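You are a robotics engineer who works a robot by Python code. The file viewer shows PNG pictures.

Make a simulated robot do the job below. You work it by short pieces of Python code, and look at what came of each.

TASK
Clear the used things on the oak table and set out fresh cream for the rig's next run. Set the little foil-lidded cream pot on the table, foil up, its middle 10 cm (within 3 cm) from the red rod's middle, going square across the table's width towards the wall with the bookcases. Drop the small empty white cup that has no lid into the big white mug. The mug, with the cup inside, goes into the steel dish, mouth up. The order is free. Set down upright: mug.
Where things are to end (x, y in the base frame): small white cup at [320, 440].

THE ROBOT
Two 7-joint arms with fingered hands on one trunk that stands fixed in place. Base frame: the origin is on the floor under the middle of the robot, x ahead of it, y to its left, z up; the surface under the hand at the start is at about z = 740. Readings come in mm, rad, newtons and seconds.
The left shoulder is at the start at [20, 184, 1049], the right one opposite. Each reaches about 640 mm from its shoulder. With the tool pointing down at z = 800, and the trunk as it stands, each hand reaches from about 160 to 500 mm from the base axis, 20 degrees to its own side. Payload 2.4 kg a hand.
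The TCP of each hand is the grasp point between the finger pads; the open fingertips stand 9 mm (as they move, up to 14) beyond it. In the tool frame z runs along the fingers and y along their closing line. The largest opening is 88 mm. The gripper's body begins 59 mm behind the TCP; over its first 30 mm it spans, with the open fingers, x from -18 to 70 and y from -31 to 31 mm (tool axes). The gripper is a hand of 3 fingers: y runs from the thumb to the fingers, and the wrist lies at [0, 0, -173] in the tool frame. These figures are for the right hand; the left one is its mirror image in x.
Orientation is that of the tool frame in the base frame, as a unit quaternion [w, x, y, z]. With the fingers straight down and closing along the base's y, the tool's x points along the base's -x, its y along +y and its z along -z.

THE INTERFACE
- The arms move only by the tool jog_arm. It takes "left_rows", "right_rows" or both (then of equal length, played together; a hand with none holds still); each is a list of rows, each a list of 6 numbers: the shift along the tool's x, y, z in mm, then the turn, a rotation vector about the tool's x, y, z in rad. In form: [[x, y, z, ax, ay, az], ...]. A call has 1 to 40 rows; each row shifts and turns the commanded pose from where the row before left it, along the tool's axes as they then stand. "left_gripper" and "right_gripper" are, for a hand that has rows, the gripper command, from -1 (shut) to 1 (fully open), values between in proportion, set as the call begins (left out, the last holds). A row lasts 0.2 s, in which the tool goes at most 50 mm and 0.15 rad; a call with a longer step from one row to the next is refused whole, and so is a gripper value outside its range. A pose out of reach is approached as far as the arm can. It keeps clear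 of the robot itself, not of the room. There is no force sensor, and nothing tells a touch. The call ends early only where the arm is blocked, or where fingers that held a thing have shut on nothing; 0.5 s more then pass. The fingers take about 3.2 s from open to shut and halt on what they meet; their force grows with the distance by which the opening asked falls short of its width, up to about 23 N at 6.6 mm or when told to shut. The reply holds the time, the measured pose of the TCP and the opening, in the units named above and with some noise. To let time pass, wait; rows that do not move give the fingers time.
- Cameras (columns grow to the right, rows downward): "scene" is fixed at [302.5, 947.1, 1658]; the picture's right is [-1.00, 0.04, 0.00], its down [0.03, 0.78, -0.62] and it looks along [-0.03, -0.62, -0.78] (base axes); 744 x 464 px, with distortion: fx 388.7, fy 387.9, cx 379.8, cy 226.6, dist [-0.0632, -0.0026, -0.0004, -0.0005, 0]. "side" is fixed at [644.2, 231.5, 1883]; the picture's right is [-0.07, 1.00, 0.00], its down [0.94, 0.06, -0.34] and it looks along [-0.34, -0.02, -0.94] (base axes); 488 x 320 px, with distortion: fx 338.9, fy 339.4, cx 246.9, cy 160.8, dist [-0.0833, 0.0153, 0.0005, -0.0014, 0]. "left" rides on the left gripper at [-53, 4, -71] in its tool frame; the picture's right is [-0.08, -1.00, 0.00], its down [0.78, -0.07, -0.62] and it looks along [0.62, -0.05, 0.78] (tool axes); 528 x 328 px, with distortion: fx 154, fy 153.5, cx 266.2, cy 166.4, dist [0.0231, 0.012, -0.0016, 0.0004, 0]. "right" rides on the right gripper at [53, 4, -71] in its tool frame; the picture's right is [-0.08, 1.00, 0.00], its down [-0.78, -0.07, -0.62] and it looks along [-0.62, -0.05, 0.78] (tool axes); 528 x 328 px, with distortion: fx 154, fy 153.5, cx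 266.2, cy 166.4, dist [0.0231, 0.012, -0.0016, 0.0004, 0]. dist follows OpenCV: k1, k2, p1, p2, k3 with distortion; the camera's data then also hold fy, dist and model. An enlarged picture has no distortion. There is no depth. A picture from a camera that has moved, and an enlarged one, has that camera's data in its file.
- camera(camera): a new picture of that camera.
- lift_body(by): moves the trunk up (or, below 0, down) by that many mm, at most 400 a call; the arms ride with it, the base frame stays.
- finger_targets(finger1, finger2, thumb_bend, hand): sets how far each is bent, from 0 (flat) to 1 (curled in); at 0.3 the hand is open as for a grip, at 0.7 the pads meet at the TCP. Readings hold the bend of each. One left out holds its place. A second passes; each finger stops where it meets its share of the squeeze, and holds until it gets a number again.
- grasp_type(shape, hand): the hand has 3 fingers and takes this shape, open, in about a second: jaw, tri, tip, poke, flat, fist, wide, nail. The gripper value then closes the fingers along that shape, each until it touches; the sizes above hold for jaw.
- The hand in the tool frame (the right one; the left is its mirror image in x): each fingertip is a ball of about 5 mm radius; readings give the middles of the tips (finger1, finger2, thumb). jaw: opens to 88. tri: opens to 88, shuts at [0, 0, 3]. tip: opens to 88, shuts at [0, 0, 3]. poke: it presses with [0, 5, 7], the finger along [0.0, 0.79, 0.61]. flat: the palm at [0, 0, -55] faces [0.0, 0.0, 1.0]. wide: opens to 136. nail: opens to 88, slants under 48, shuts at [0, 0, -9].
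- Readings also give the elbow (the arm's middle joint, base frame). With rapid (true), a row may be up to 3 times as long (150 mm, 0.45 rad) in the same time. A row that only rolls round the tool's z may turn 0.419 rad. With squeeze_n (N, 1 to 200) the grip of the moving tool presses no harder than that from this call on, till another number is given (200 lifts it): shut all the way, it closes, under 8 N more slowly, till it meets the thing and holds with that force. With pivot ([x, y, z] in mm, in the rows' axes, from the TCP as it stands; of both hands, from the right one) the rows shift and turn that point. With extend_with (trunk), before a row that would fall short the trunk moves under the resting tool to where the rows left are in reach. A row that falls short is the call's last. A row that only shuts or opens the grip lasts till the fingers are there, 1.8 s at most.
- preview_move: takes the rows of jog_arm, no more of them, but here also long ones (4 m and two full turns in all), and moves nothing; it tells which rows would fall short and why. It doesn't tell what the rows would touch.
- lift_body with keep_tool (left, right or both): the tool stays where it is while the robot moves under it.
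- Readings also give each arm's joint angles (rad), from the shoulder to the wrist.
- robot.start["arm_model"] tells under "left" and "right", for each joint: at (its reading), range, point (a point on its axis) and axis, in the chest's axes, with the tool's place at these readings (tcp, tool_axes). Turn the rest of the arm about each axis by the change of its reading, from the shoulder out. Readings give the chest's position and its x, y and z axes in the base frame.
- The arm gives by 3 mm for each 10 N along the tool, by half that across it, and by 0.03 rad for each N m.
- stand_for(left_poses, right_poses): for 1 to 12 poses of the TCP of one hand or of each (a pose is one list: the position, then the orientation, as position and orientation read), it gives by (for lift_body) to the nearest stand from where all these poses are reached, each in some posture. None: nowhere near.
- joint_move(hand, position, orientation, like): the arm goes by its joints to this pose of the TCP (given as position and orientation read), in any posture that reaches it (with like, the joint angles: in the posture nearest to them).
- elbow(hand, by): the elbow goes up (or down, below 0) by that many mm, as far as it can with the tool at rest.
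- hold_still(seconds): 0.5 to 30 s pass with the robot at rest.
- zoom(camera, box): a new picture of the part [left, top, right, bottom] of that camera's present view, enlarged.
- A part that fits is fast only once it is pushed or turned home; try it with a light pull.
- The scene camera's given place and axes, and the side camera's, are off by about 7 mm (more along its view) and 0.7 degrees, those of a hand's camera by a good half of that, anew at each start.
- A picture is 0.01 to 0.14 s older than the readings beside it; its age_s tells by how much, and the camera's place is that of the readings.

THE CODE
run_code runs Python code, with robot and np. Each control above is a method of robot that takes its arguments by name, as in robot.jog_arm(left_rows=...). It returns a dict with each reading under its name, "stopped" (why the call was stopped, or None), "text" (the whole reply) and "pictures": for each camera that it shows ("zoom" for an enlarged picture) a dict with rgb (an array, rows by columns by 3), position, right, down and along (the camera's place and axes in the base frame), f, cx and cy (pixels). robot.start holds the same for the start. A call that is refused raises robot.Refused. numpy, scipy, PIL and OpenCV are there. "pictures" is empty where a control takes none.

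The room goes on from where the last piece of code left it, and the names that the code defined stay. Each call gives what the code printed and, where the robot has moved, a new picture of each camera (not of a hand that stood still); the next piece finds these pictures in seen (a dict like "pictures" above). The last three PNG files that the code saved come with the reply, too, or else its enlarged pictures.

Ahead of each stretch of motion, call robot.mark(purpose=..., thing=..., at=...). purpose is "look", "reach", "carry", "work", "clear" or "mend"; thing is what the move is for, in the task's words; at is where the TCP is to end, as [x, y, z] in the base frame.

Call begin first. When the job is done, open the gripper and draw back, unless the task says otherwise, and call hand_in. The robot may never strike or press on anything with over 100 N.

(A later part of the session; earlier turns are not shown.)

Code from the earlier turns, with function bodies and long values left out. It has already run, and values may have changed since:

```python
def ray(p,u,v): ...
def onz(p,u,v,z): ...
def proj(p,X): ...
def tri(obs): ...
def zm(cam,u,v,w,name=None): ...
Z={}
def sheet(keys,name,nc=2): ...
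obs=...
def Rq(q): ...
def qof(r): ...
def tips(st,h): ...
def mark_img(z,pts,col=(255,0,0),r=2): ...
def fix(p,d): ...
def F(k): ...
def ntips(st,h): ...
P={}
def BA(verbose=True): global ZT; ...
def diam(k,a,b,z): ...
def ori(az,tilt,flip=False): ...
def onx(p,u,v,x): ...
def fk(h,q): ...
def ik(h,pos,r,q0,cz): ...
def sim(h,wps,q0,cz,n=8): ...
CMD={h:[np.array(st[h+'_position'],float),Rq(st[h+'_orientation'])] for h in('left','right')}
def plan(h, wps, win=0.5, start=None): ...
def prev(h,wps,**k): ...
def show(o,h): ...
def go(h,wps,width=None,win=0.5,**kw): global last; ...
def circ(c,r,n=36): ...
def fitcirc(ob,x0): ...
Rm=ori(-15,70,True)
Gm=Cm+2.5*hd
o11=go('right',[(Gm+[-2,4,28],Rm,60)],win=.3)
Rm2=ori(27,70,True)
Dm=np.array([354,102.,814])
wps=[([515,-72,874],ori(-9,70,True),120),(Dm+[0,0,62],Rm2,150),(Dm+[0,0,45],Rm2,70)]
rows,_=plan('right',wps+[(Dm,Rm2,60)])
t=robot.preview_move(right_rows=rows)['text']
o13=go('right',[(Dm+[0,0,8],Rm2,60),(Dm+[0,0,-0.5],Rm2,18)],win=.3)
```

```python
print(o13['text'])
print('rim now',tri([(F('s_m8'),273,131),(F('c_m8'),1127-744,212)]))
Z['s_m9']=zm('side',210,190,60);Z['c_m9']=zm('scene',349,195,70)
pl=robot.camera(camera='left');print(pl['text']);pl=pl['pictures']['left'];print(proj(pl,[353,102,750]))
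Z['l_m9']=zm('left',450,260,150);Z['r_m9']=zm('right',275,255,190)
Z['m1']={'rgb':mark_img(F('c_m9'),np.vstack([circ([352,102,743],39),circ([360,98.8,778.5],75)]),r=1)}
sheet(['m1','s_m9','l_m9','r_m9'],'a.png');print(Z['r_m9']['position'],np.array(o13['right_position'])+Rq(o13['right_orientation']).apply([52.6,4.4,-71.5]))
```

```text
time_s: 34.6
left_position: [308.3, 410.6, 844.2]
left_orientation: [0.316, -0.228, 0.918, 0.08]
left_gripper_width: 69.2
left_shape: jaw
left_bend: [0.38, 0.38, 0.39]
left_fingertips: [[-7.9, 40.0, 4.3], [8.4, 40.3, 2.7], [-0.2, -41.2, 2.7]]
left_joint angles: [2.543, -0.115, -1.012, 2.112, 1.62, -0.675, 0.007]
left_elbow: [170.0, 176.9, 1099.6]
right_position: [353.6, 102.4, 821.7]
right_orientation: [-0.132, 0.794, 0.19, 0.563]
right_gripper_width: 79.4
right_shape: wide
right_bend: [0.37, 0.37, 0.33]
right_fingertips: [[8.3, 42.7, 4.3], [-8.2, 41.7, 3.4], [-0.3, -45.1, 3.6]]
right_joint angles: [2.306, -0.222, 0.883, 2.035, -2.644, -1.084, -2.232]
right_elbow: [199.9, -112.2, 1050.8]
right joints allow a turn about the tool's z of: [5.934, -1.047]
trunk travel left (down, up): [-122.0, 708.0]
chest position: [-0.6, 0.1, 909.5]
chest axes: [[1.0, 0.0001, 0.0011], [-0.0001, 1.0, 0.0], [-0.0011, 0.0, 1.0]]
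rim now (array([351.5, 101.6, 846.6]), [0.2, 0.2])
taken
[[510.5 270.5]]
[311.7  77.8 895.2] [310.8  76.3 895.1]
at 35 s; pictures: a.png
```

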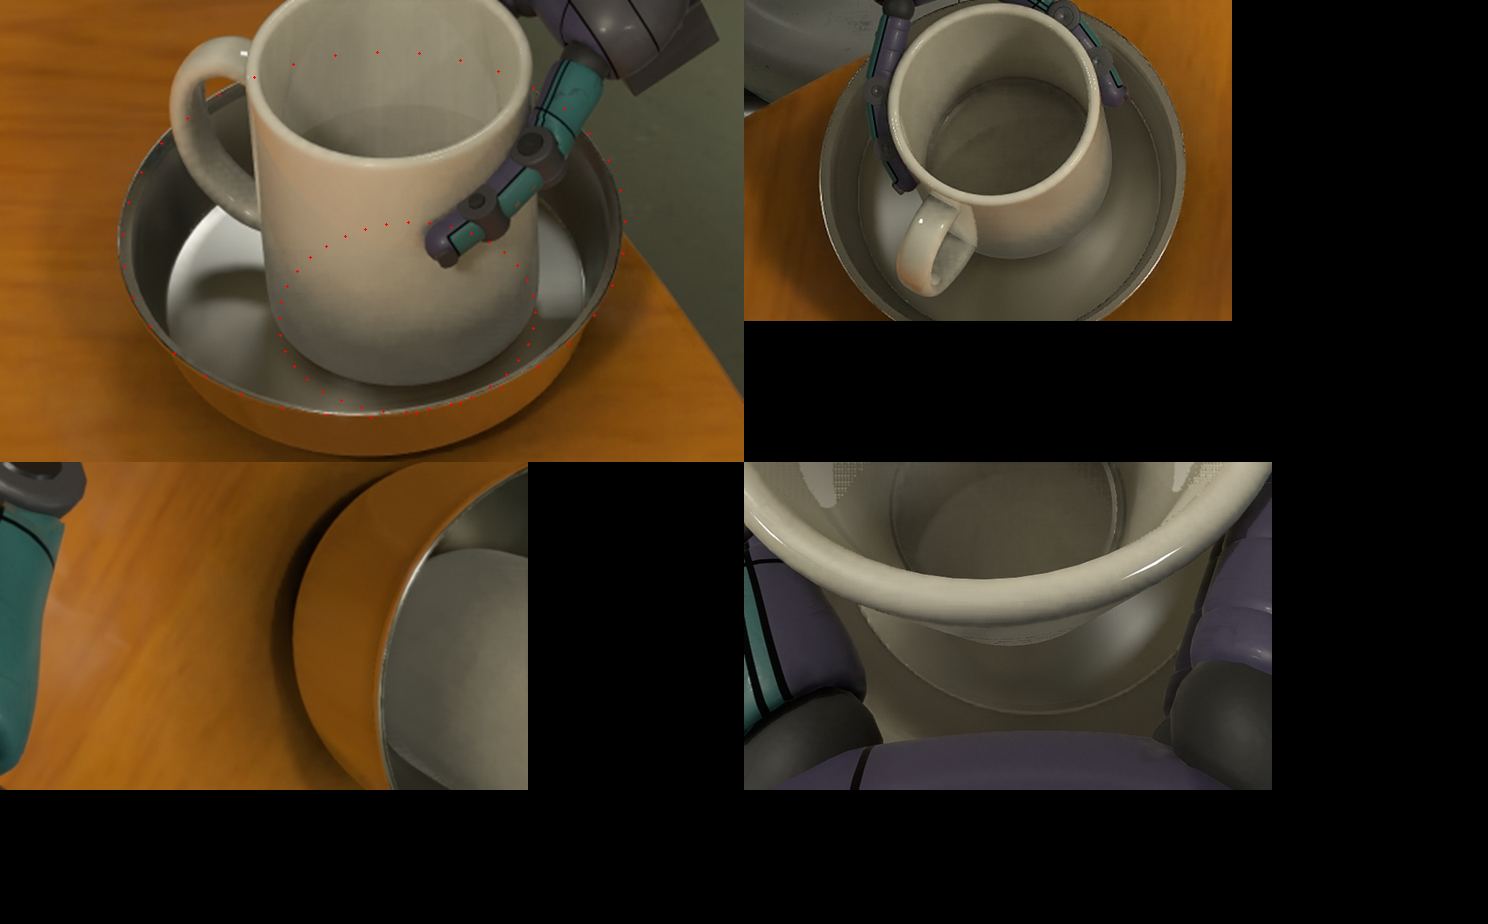

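```python
print(tri([(F(a),u,v) for a,u,v in obs['dishc']]),tri([(F(a),u,v) for a,u,v in obs['dishc'][:2]]))
print('rim on table',tri([(F(a),u,v) for a,u,v in obs['mugrim'][:2]]))
print(robot.preview_move(right_rows=[[0]*6])['text'],tips(o13,'right'))
c0,_=fitcirc([('c_m9',247,68),('c_m9',531,58),('c_m9',388,169),('c_m8',1127-744,156),('s_m9',890-744,108),('s_m9',1101-744,100),('s_m9',997-744,4),('s_m9',993-744,204)],[352,102,846,41]);print(c0,_)
print(fitcirc([('s_mug',165,152),('s_mug',322,146),('s_mug',245,71),('s_mug',241,229),('c_mug',296,174),('c_mug',440,164),('c_mug',370,125),('c_mug',364,213)],[537,-106,832,41]))
Z['m1']={'rgb':mark_img(F('c_m9'),np.vstack([circ(c0[:3],41),circ(c0[:3]-[0,0,88],41)]),r=1)}
Z['m2']={'rgb':mark_img(F('s_m9'),np.vstack([circ(c0[:3],41),circ(c0[:3]-[0,0,88],41)]),r=1)}
Z['m3']={'rgb':mark_img(F('c_mug'),np.vstack([circ(P['mugrim'],41),circ(P['mugrim']-[0,0,88],41)]),r=1)}
Z['m4']={'rgb':mark_img(F('s_mug'),np.vstack([circ(P['mugrim'],41),circ(P['mugrim']-[0,0,88],41)]),r=1)}
sheet(['m1','m2','m3','m4'],'a.png')
```

```text
(array([360.2,  98.8, 747.5]), [0.6, 1.1, 0.2, 1.2]) (array([360.9,  99.6, 749.3]), [0.2, 0.2])
rim on table (array([ 536.8, -106.7,  832.5]), [0.0, 0.0])
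every row is in reach
right fingertips at the last pose, as now bent (base frame): [[379.0, 68.0, 819.0], [374.0, 65.0, 804.0], [336.0, 143.0, 812.0]] [[378.9  67.4 828.3]
 [372.8  65.3 813. ]
 [336.3 144.2 820. ]]
[351.5 102.4 848.1  40.6] 0.3445722825843234
(array([ 536.6, -106.2,  833.5,   40.6]), np.float64(0.9941228451376389))
at 35 s; pictures: scene, side, a.png
```

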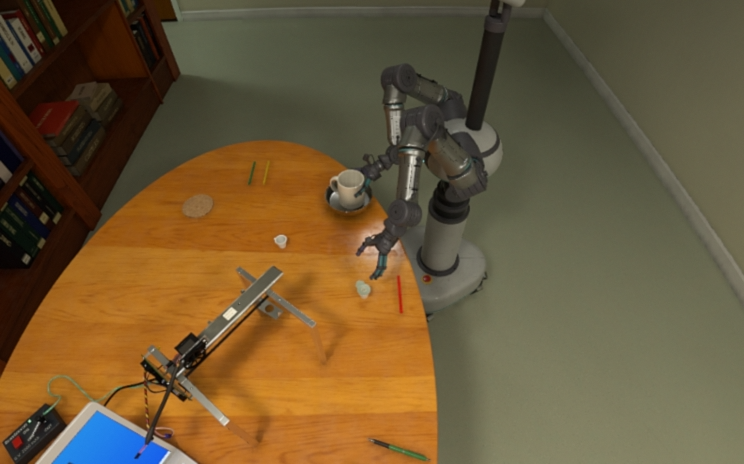

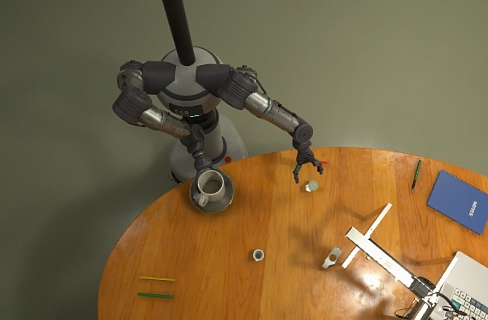

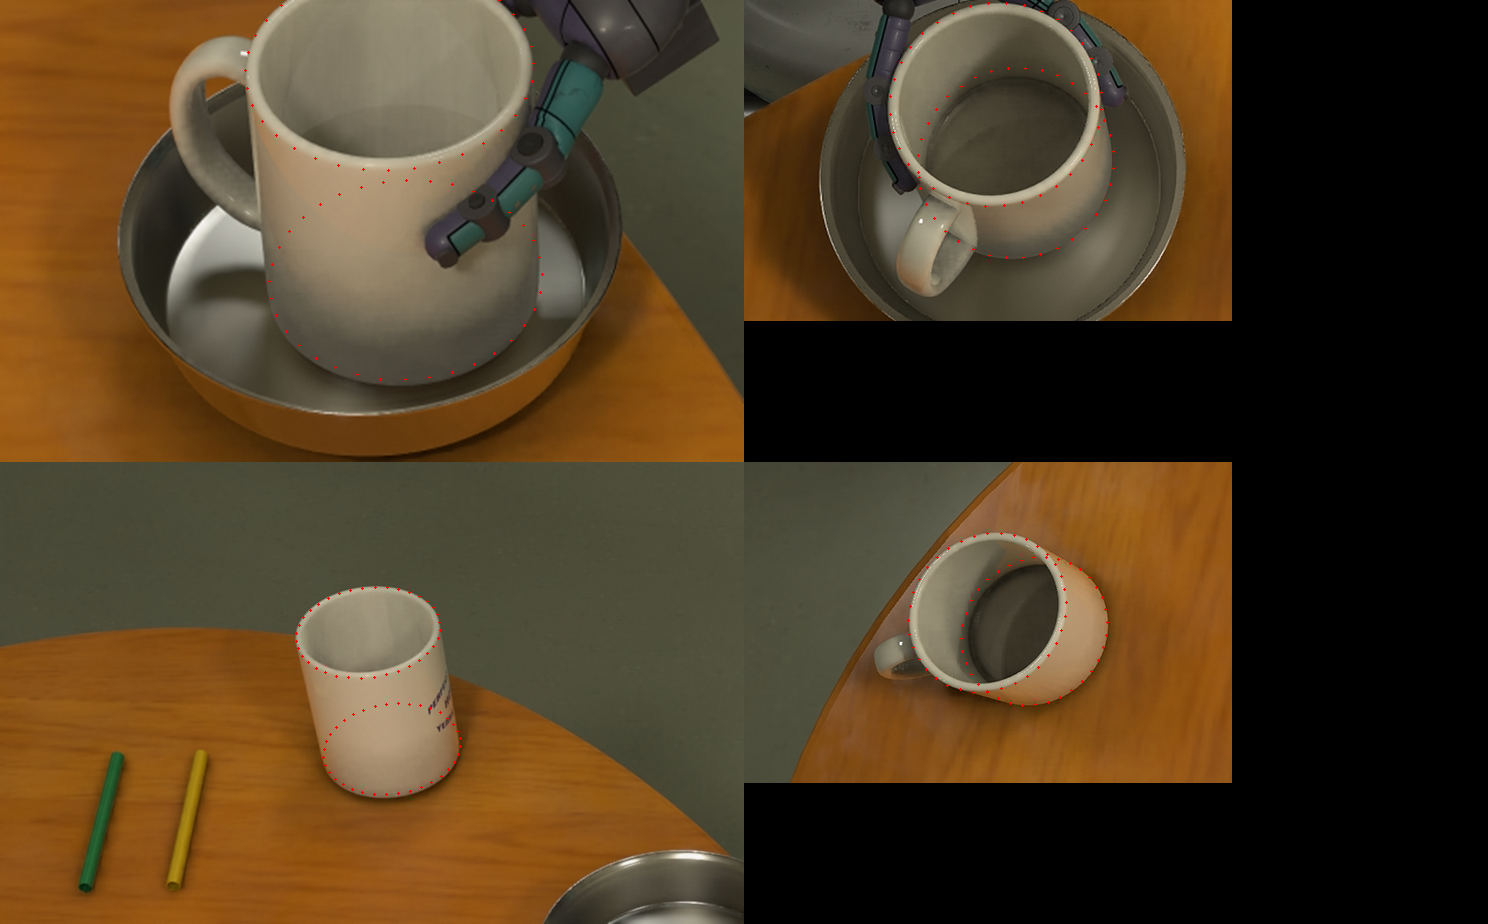

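```python
robot.mark(purpose='clear',thing='big white mug',at=[354,102,822])
o14=go('right',[([354,102,822],Rm2,30)],win=.1,right_gripper=0.7)
Z['s_m10']=zm('side',206,188,82);Z['c_m10']=zm('scene',349,183,124)
sheet(['s_m10','c_m10'],'a.png')
```

```text
t 35.4 stopped None right [353.4, 102.2, 821.2] cmd [354. 102. 822.] rot err [-0.2  0.1 -0.1] w 84.3 
 tips [[7.8, 45.5, 4.3], [-8.5, 45.0, 3.1], [0.3, -49.3, 2.0]] [0.33, 0.34, 0.31] q [2.316, -0.22, 0.887, 2.037, -2.63, -1.07, -2.236] elbow [200.0, -111.8, 1054.3] chest [1.3, 0.1, 909.1]
at 36 s; pictures: scene, right, side, a.png
```

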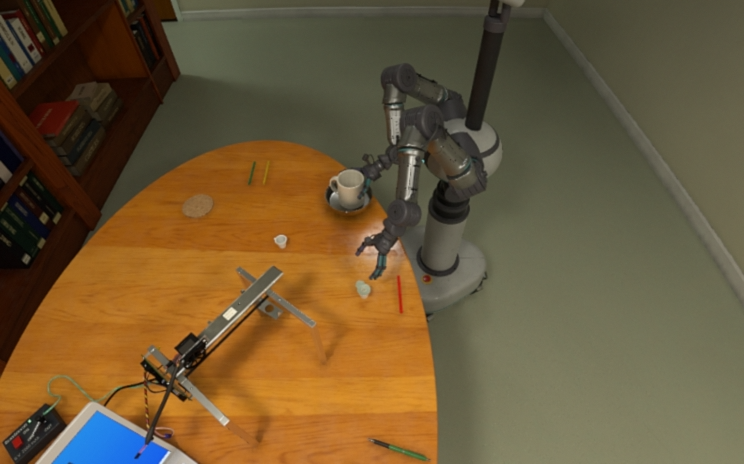

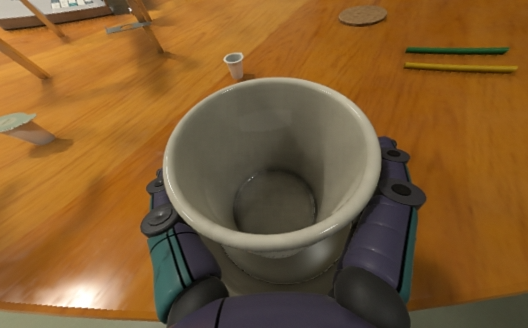

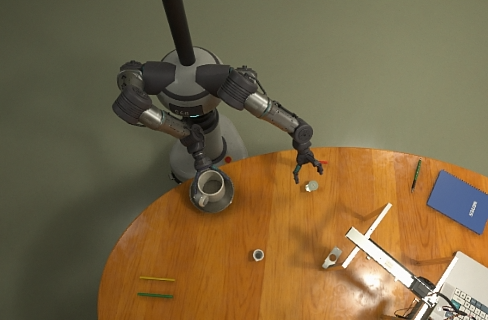

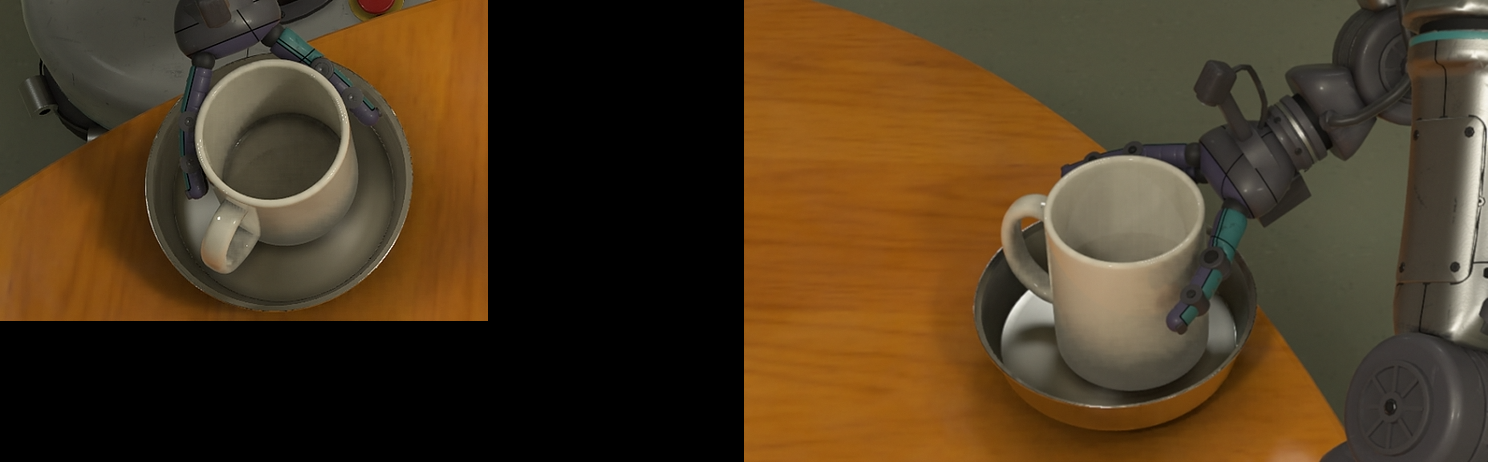

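```python
Z['r_cup1']=zm('right',234,66,88)
hd2=np.array([np.cos(np.radians(27)),np.sin(np.radians(27)),0]);p=CMD['right'][0]
wps=[(p-12*hd2+[0,0,12],Rm2,40),(p-15*hd2+[0,0,72],Rm2,110),([385,-115,905],ori(5,70,True),190)]
rows,_=plan('right',wps,win=.4);t=robot.preview_move(right_rows=rows)['text'];print(t)
if t.startswith('every row'):
    robot.mark(purpose='clear',thing='big white mug',at=[385,-115,905])
    o15=go('right',wps,win=.4);show(o15,'left')
    Z['s_m11']=zm('side',206,188,82);Z['c_m11']=zm('scene',349,183,124)
    sheet(['s_m11','c_m11','r_cup1','l_cup0'],'a.png')
```

```text
every row is in reach
right fingertips at the last pose, as now bent (base frame): [[390.0, -175.0, 914.0], [387.0, -173.0, 898.0], [375.0, -55.0, 907.0]]
t 38.8 stopped None right [382.6, -114.2, 905.6] cmd [ 385. -115.  905.] rot err [ 0.1  0.1 -0. ] w 117.1 
 tips [[7.6, 63.3, -5.4], [-7.8, 62.9, -5.4], [0.2, -64.6, -5.6]] [0.1, 0.1, 0.0] q [2.742, 0.44, 0.569, 2.4, -2.539, -0.932, -2.435] elbow [128.8, -275.1, 1104.6] chest [1.5, 0.0, 908.9]
t 38.8 stopped None left [309.7, 411.0, 843.6] cmd [310. 410. 845.] rot err [ 0.1  0.2 -0. ] w 69.2 
 tips [[-7.9, 40.0, 4.3], [8.4, 40.3, 2.7], [-0.2, -41.2, 2.7]] [0.38, 0.38, 0.39] q [2.543, -0.117, -1.012, 2.112, 1.614, -0.675, 0.012] elbow [170.0, 176.9, 1099.6] chest [1.5, 0.0, 908.9]
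at 39 s; pictures: scene, right, side, a.png
```

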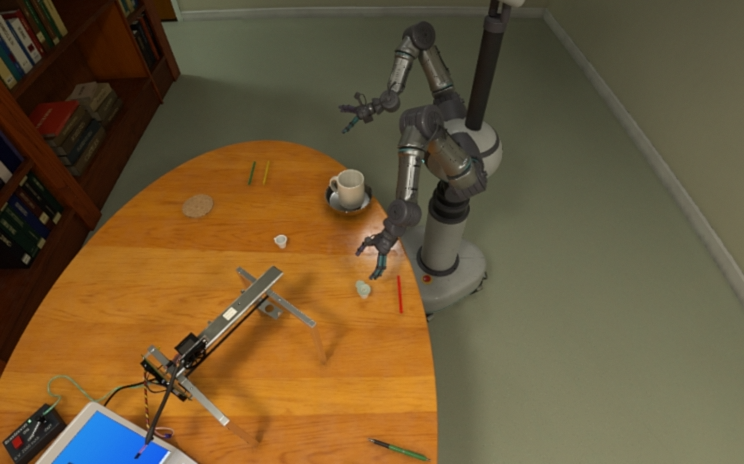

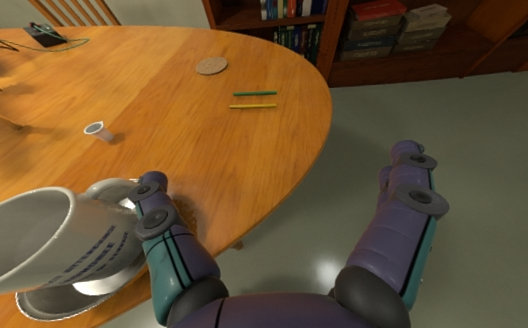

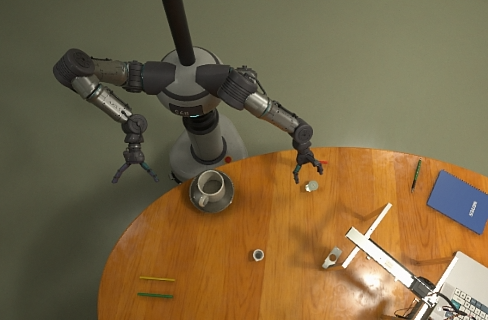

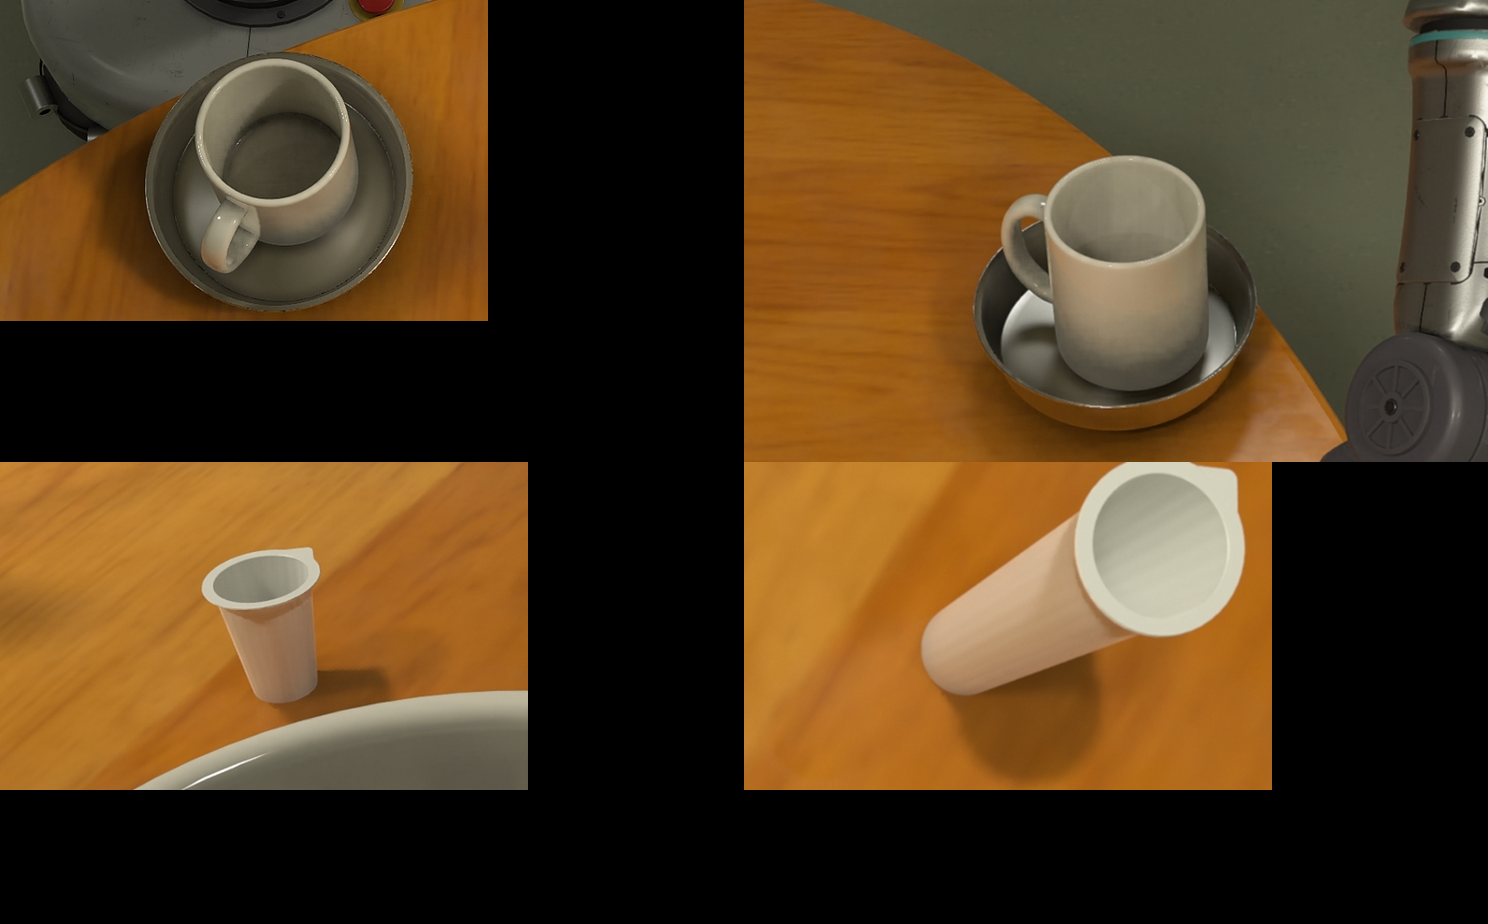

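```python
print(tri([(F(a),u,v) for a,u,v in obs['cuprim']+[('r_cup1',261,117),('l_cup0',416,84)]]))
MUG=tri([(F('s_m11'),272.5,133),(F('c_m11'),1125.5-744,212)]);print(MUG)
Rc=ori(0,43);zc=Rc.apply([0,0,1]);Gc=np.array([556.9,266.1,756.5]);prec=Gc-70*zc+[0,0,5]
wps=[(prec,Rc,180)]
sim('left',[(prec,Rc),(Gc-3.5*zc,Rc),([480,215,885],ori(-10,30)),([352,102,890],ori(-25,10)),([352,102,815],ori(-25,10))],o15['left_joint angles'],909)
rows,_=plan('left',wps+[(Gc-3.5*zc,Rc,100),([480,215,885],ori(-10,30),200),([352,102,890],ori(-25,10),200),([352,102,815],ori(-25,10),200)]);t=robot.preview_move(left_rows=rows)['text'];print(t)
if t.startswith('every row'):
    robot.mark(purpose='reach',thing='small empty white cup',at=(Gc-3.5*zc).tolist())
    o16=go('left',wps,width=56)
    pl=robot.camera(camera='left')['pictures']['left'];uv=proj(pl,Gc)[0]
    Z['l_cup1']=zm('left',uv[0],uv[1],110)
    Z['m1']={'rgb':mark_img(F('l_cup1'),np.vstack([circ(P['cuprim'],17.3),circ([*P['cuprim'][:2],ZT],10)]),r=1)}
    Z['c_c1']=zm('scene',290,232,100);Z['s_c1']=zm('side',258,245,70)
    Z['m2']={'rgb':mark_img(F('c_c1'),tips(o16,'left'))};Z['m3']={'rgb':mark_img(F('s_c1'),tips(o16,'left'))}
    sheet(['m1','m3','m2'],'a.png')
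```

```text
(array([555.5, 266.9, 771.7]), [1.7, 1.1, 3.8, 2.5])
(array([352.4, 101.4, 846.3]), [0.3, 0.3])
[509.2 266.1 812.7] [2.18, -0.23, -0.68, 1.43, 1.62, -0.65, 0.27] err 0.0 elbow [ 225.9  146.3 1027.6] wrist [391.1 266.1 939.3]
[554.5 266.1 759.1] [1.89, -0.13, -0.71, 1.04, 1.55, -0.59, 0.47] err 0.0 elbow [253.2 169.1 966. ] wrist [436.4 266.1 885.6]
[480. 215. 885.] [2.3, -0.36, -0.83, 1.3, 1.22, -1.08, 0.64] err 0.0 elbow [ 203.5  117.5 1049.6] wrist [ 394.7  230.  1034.9]
[352. 102. 890.] [2.84, -0.39, -0.1, 1.67, 0.54, -1.08, 0.95] err 0.0 elbow [ 109.8   95.4 1114. ] wrist [ 324.7  114.7 1060.5]
[352. 102. 815.] [2.72, -0.38, -0.03, 1.83, 0.6, -0.78, 0.88] err 0.0 elbow [ 135.6   95.8 1100.8] wrist [324.7 114.7 985.5]
every row is in reach
left fingertips at the last pose, as now bent (base frame): [[376.0, 135.0, 813.0], [361.0, 142.0, 811.0], [334.0, 65.0, 812.0]]
t 41.2 stopped None left [507.6, 266.5, 812.2] cmd [509.2 266.1 812.7] rot err [-0.1  0.3  0.2] w 54.4 
 tips [[-8.1, 33.2, 2.9], [8.7, 33.1, 3.7], [0.4, -33.8, 3.4]] [0.45, 0.45, 0.45] q [2.215, -0.185, -0.616, 1.438, 1.559, -0.595, 0.274] elbow [221.2, 156.1, 1035.3] chest [-0.1, -1.1, 908.9]
at 41 s; pictures: scene, left, side, a.png
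```

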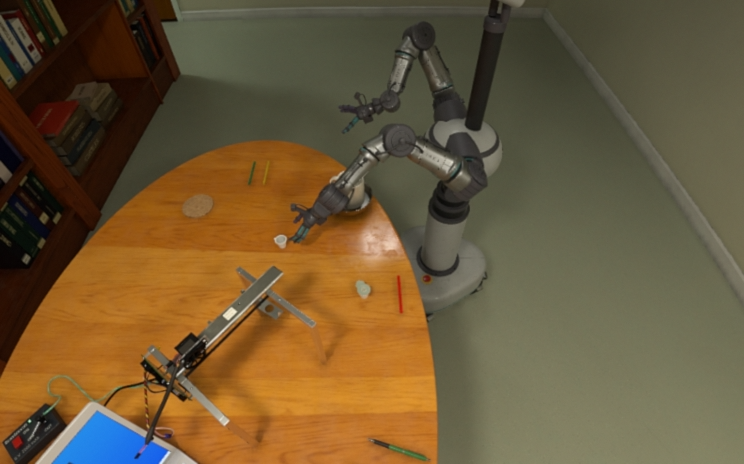

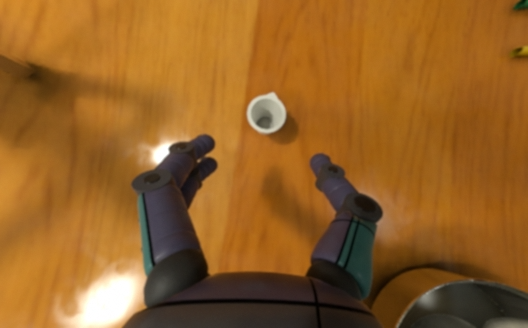

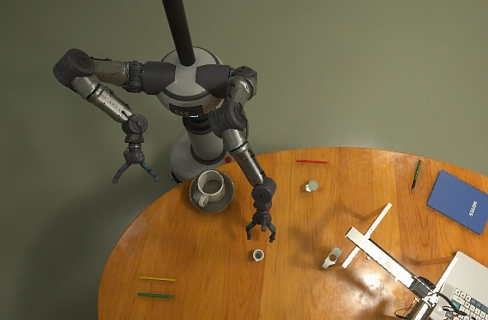

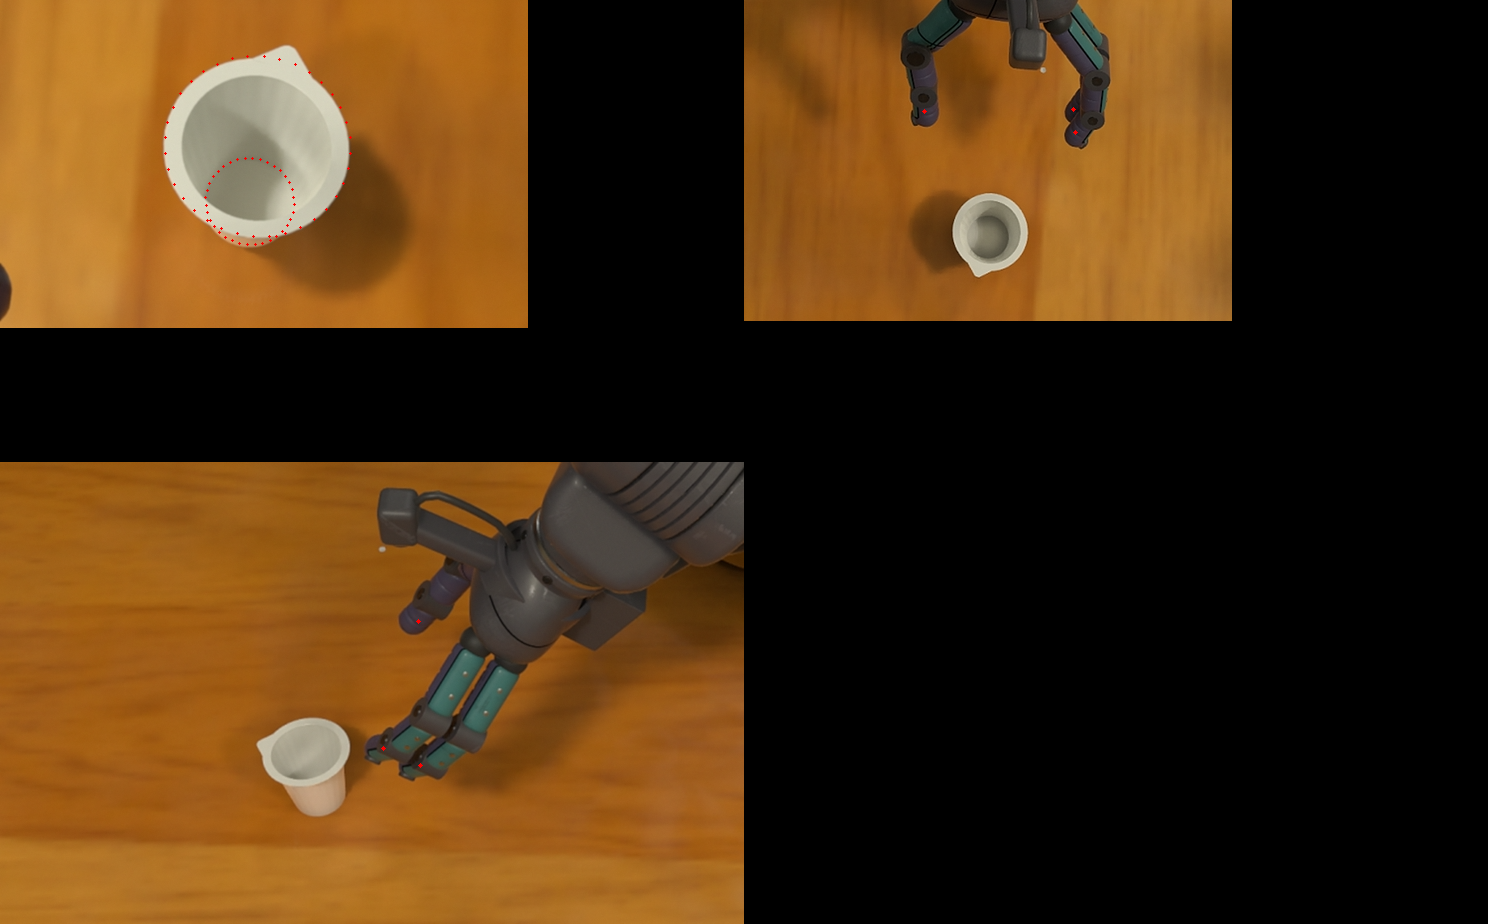

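```python
robot.mark(purpose='reach',thing='small empty white cup',at=(Gc-3.5*zc).tolist())
o17=go('left',[(Gc-25*zc+[0,0.5,0],Rc,100),(Gc-3.5*zc+[0,0.5,0],Rc,60)],win=.4)
pl=robot.camera(camera='left')['pictures']['left'];uv=proj(pl,Gc)[0]
Z['l_cup2']=zm('left',uv[0],uv[1],200)
err=np.linalg.norm(np.array(o17['left_position'])-CMD['left'][0]);print(err)
if err<3.5 and not o17['stopped']:
    o18=robot.jog_arm(left_rows=[[0]*6],left_gripper=-1,squeeze_n=3);show(o18,'left')
Z['l_cup3']=zm('left',uv[0],uv[1],200);Z['c_c2']=zm('scene',285,236,70);Z['s_c2']=zm('side',258,252,50)
sheet(['l_cup2','l_cup3','c_c2','s_c2'],'a.png')
```

```text
t 43.0 stopped None left [553.9, 266.9, 758.8] cmd [554.5 266.6 759.1] rot err [-0.1  0.3  0.2] w 54.4 
 tips [[-8.1, 33.2, 2.9], [8.7, 33.1, 3.7], [0.4, -33.8, 3.4]] [0.45, 0.45, 0.45] q [1.932, -0.108, -0.63, 1.061, 1.477, -0.543, 0.473] elbow [251.5, 172.6, 974.4] chest [0.0, -1.1, 908.9]
0.730232731818411
t 45.1 stopped None left [553.9, 266.9, 759.0] cmd [554.5 266.6 759.1] rot err [-0.1  0.3  0.2] w 20.2 
 tips [[-7.5, 14.2, 2.7], [8.5, 13.3, 4.2], [0.5, -18.0, 2.6]] [0.62, 0.63, 0.59] q [1.932, -0.108, -0.63, 1.063, 1.478, -0.543, 0.471] elbow [251.5, 172.6, 974.4] chest [0.0, -1.1, 908.9]
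at 45 s; pictures: scene, left, side, a.png
```

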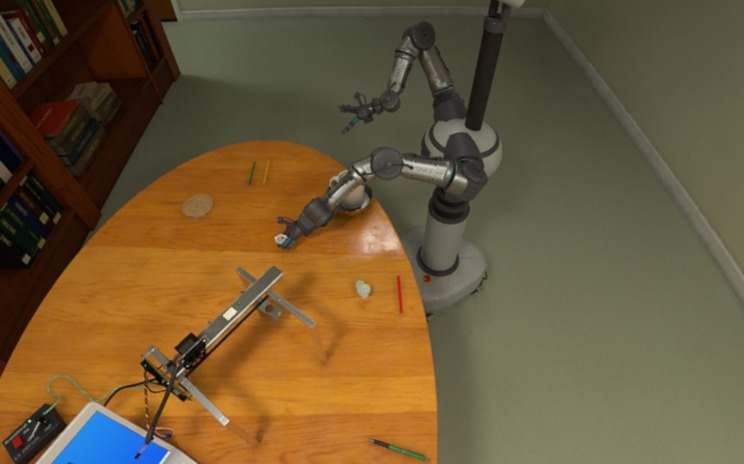

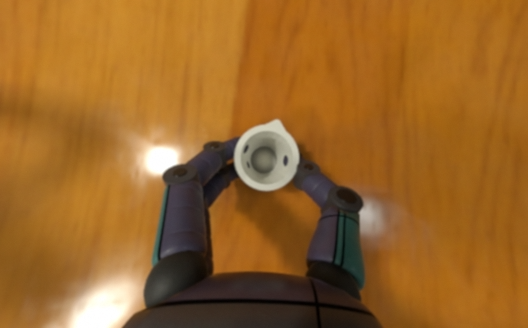

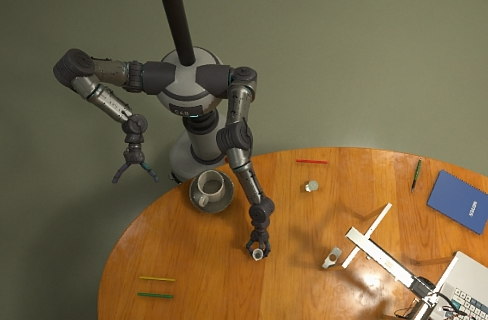

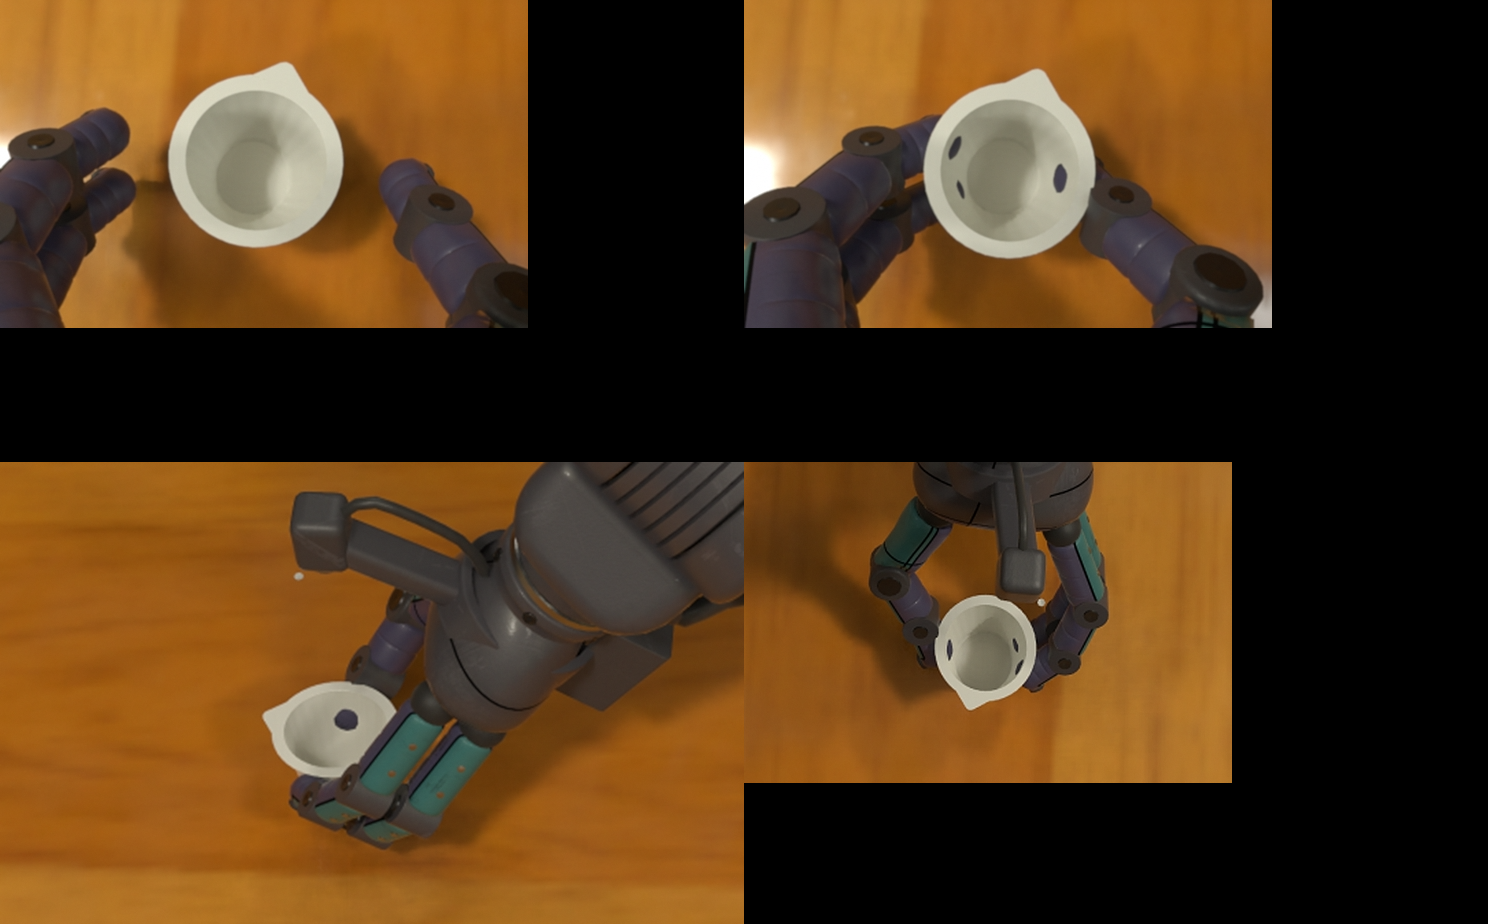

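```python
Rd=ori(-15,25);zd=Rd.apply([0,0,1]);Gd=np.array([352.4,101.8,851.]);Td=Gd-3.5*zd
p=CMD['left'][0]
wps=[(p+[-10,-5,45],Rc,90),([440,178,888],ori(-8,32),190),(Td+[0,0,34],Rd,150)]
rows,_=plan('left',wps+[(Td,Rd,60)]);t=robot.preview_move(left_rows=rows)['text'];print(t)
if t.startswith('every row'):
    robot.mark(purpose='carry',thing='small empty white cup',at=Td.tolist())
    o19=go('left',wps)
    Z['l_d1']=robot.camera(camera='left')['pictures']['left']
    Z['m1']={'rgb':mark_img(F('l_d1'),circ([352.4,101.8,847],41),r=1)}
    Z['s_d1']=zm('side',206,184,82);Z['c_d1']=zm('scene',349,172,110)
    Z['m2']={'rgb':mark_img(F('c_d1'),tips(o19,'left'))};Z['m3']={'rgb':mark_img(F('s_d1'),tips(o19,'left'))}
    sheet(['m1','m3','m2'],'a.png');print(tips(o19,'left'))
```

```text
every row is in reach
left fingertips at the last pose, as now bent (base frame): [[362.0, 114.0, 855.0], [348.0, 116.0, 847.0], [346.0, 85.0, 851.0]]
t 48.4 stopped None left [349.1, 100.6, 886.1] cmd [351.  102.2 888.2] rot err [-0.2  0.2  0.1] w 19.8 
 tips [[-7.5, 14.0, 4.1], [8.5, 13.3, 4.2], [0.5, -18.0, 2.6]] [0.62, 0.63, 0.59] q [2.96, 0.007, 0.276, 1.967, -0.096, -0.567, 1.641] elbow [89.5, 180.7, 1140.7] chest [-0.1, -1.1, 908.9]
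[[360.9 111.9 885.5]
 [346.8 115.  878.7]
 [345.1  83.  883.6]]
at 48 s; pictures: scene, left, side, a.png
```

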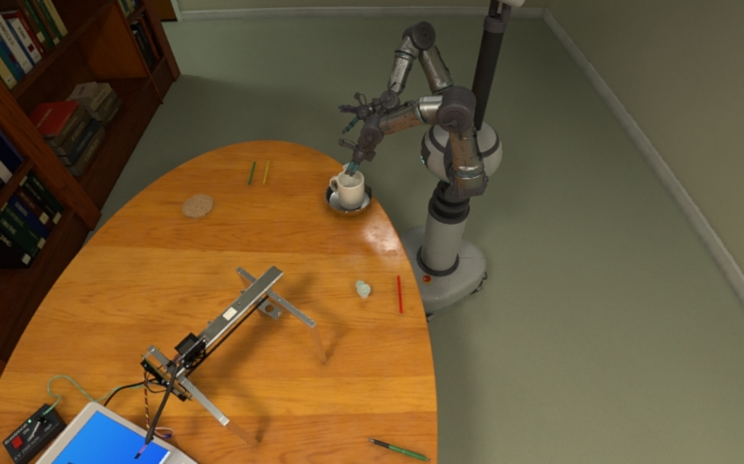

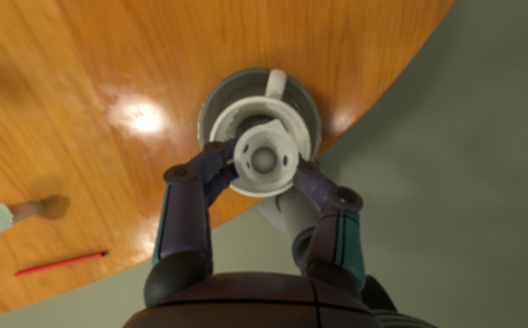

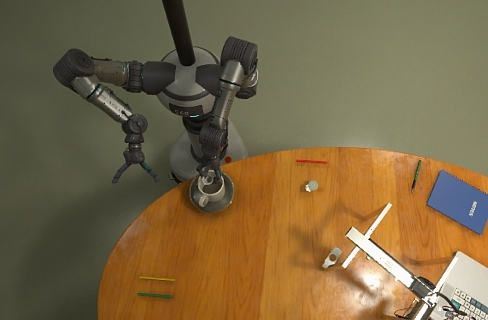

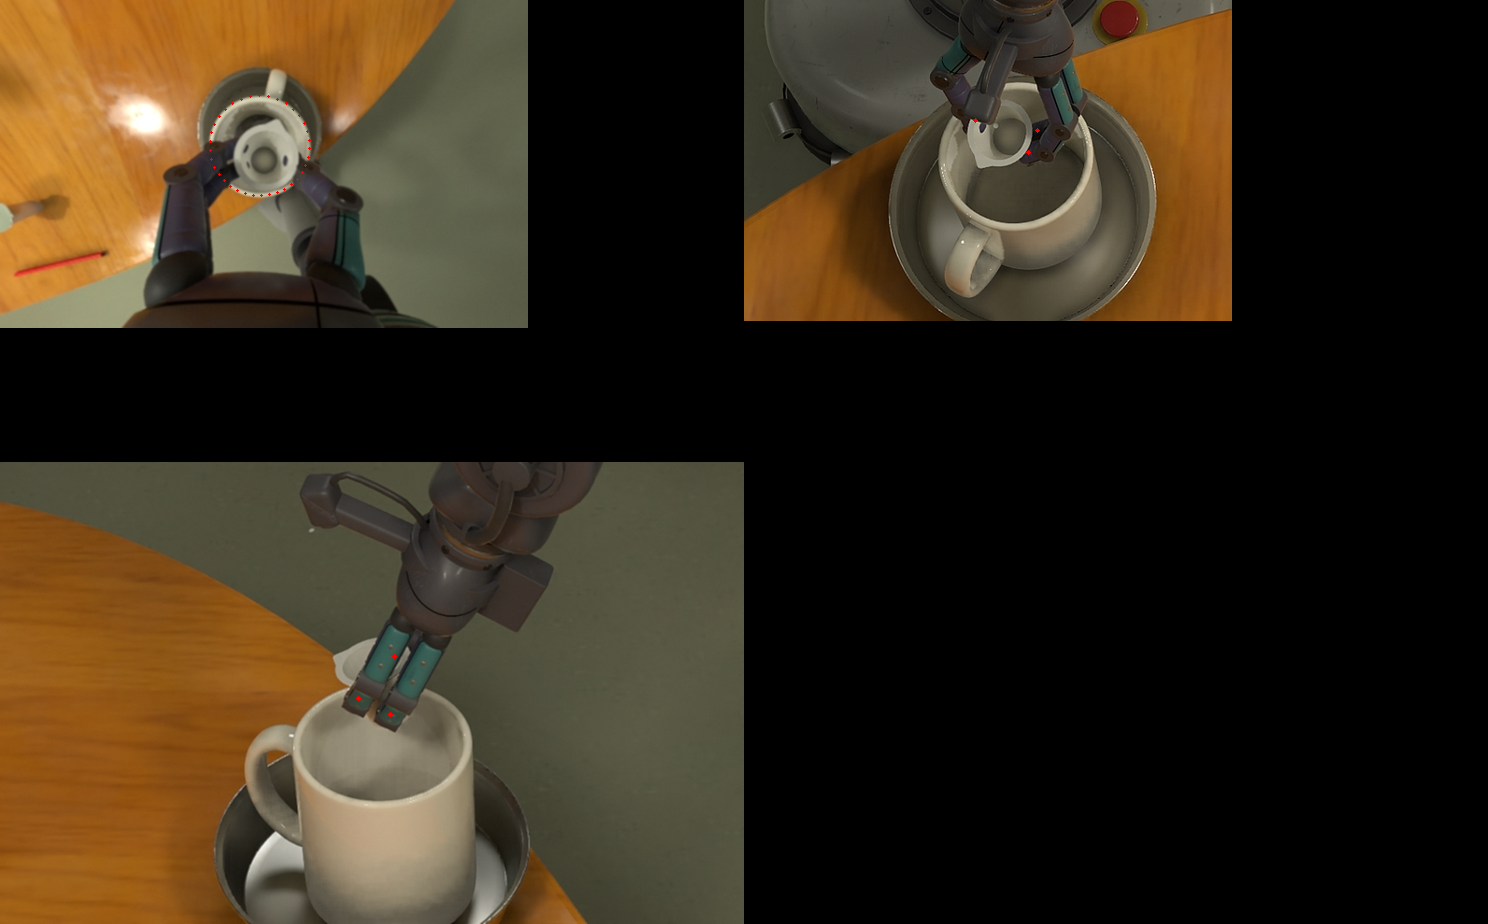

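```python
Td2=Td+[1.3,1.2,1.0]
robot.mark(purpose='carry',thing='small empty white cup',at=Td2.tolist())
o20=go('left',[(Td2,Rd,55)],win=.3)
if np.linalg.norm(np.array(o20['left_position'])-Td)<4 and not o20['stopped']:
    robot.mark(purpose='clear',thing='small empty white cup',at=Td2.tolist())
    o21=robot.jog_arm(left_rows=[[0]*6],left_gripper=43/44-1);show(o21,'left')
Z['l_d2']=zm('left',263,160,220);Z['s_d2']=zm('side',206,184,82);Z['c_d2']=zm('scene',349,178,110)
sheet(['l_d2','s_d2','c_d2'],'a.png')
```

```text
t 49.9 stopped None left [350.7, 102.9, 854.2] cmd [352.3 103.4 855.2] rot err [-0.1  0.2  0.1] w 19.5 
 tips [[-7.5, 14.0, 4.1], [8.5, 13.3, 4.2], [0.5, -18.0, 2.6]] [0.62, 0.63, 0.59] q [2.897, -0.014, 0.258, 2.037, -0.094, -0.431, 1.634] elbow [102.3, 177.8, 1134.6] chest [-0.1, -1.1, 908.9]
t 51.2 stopped None left [350.8, 102.8, 854.3] cmd [352.3 103.4 855.2] rot err [-0.1  0.2  0.3] w 42.6 
 tips [[-8.4, 26.2, 4.2], [8.5, 25.7, 4.5], [-0.7, -28.2, 2.9]] [0.51, 0.51, 0.51] q [2.897, -0.014, 0.258, 2.037, -0.093, -0.431, 1.634] elbow [102.3, 177.8, 1134.6] chest [-0.1, -1.1, 908.9]
at 51 s; pictures: scene, left, side, a.png
```

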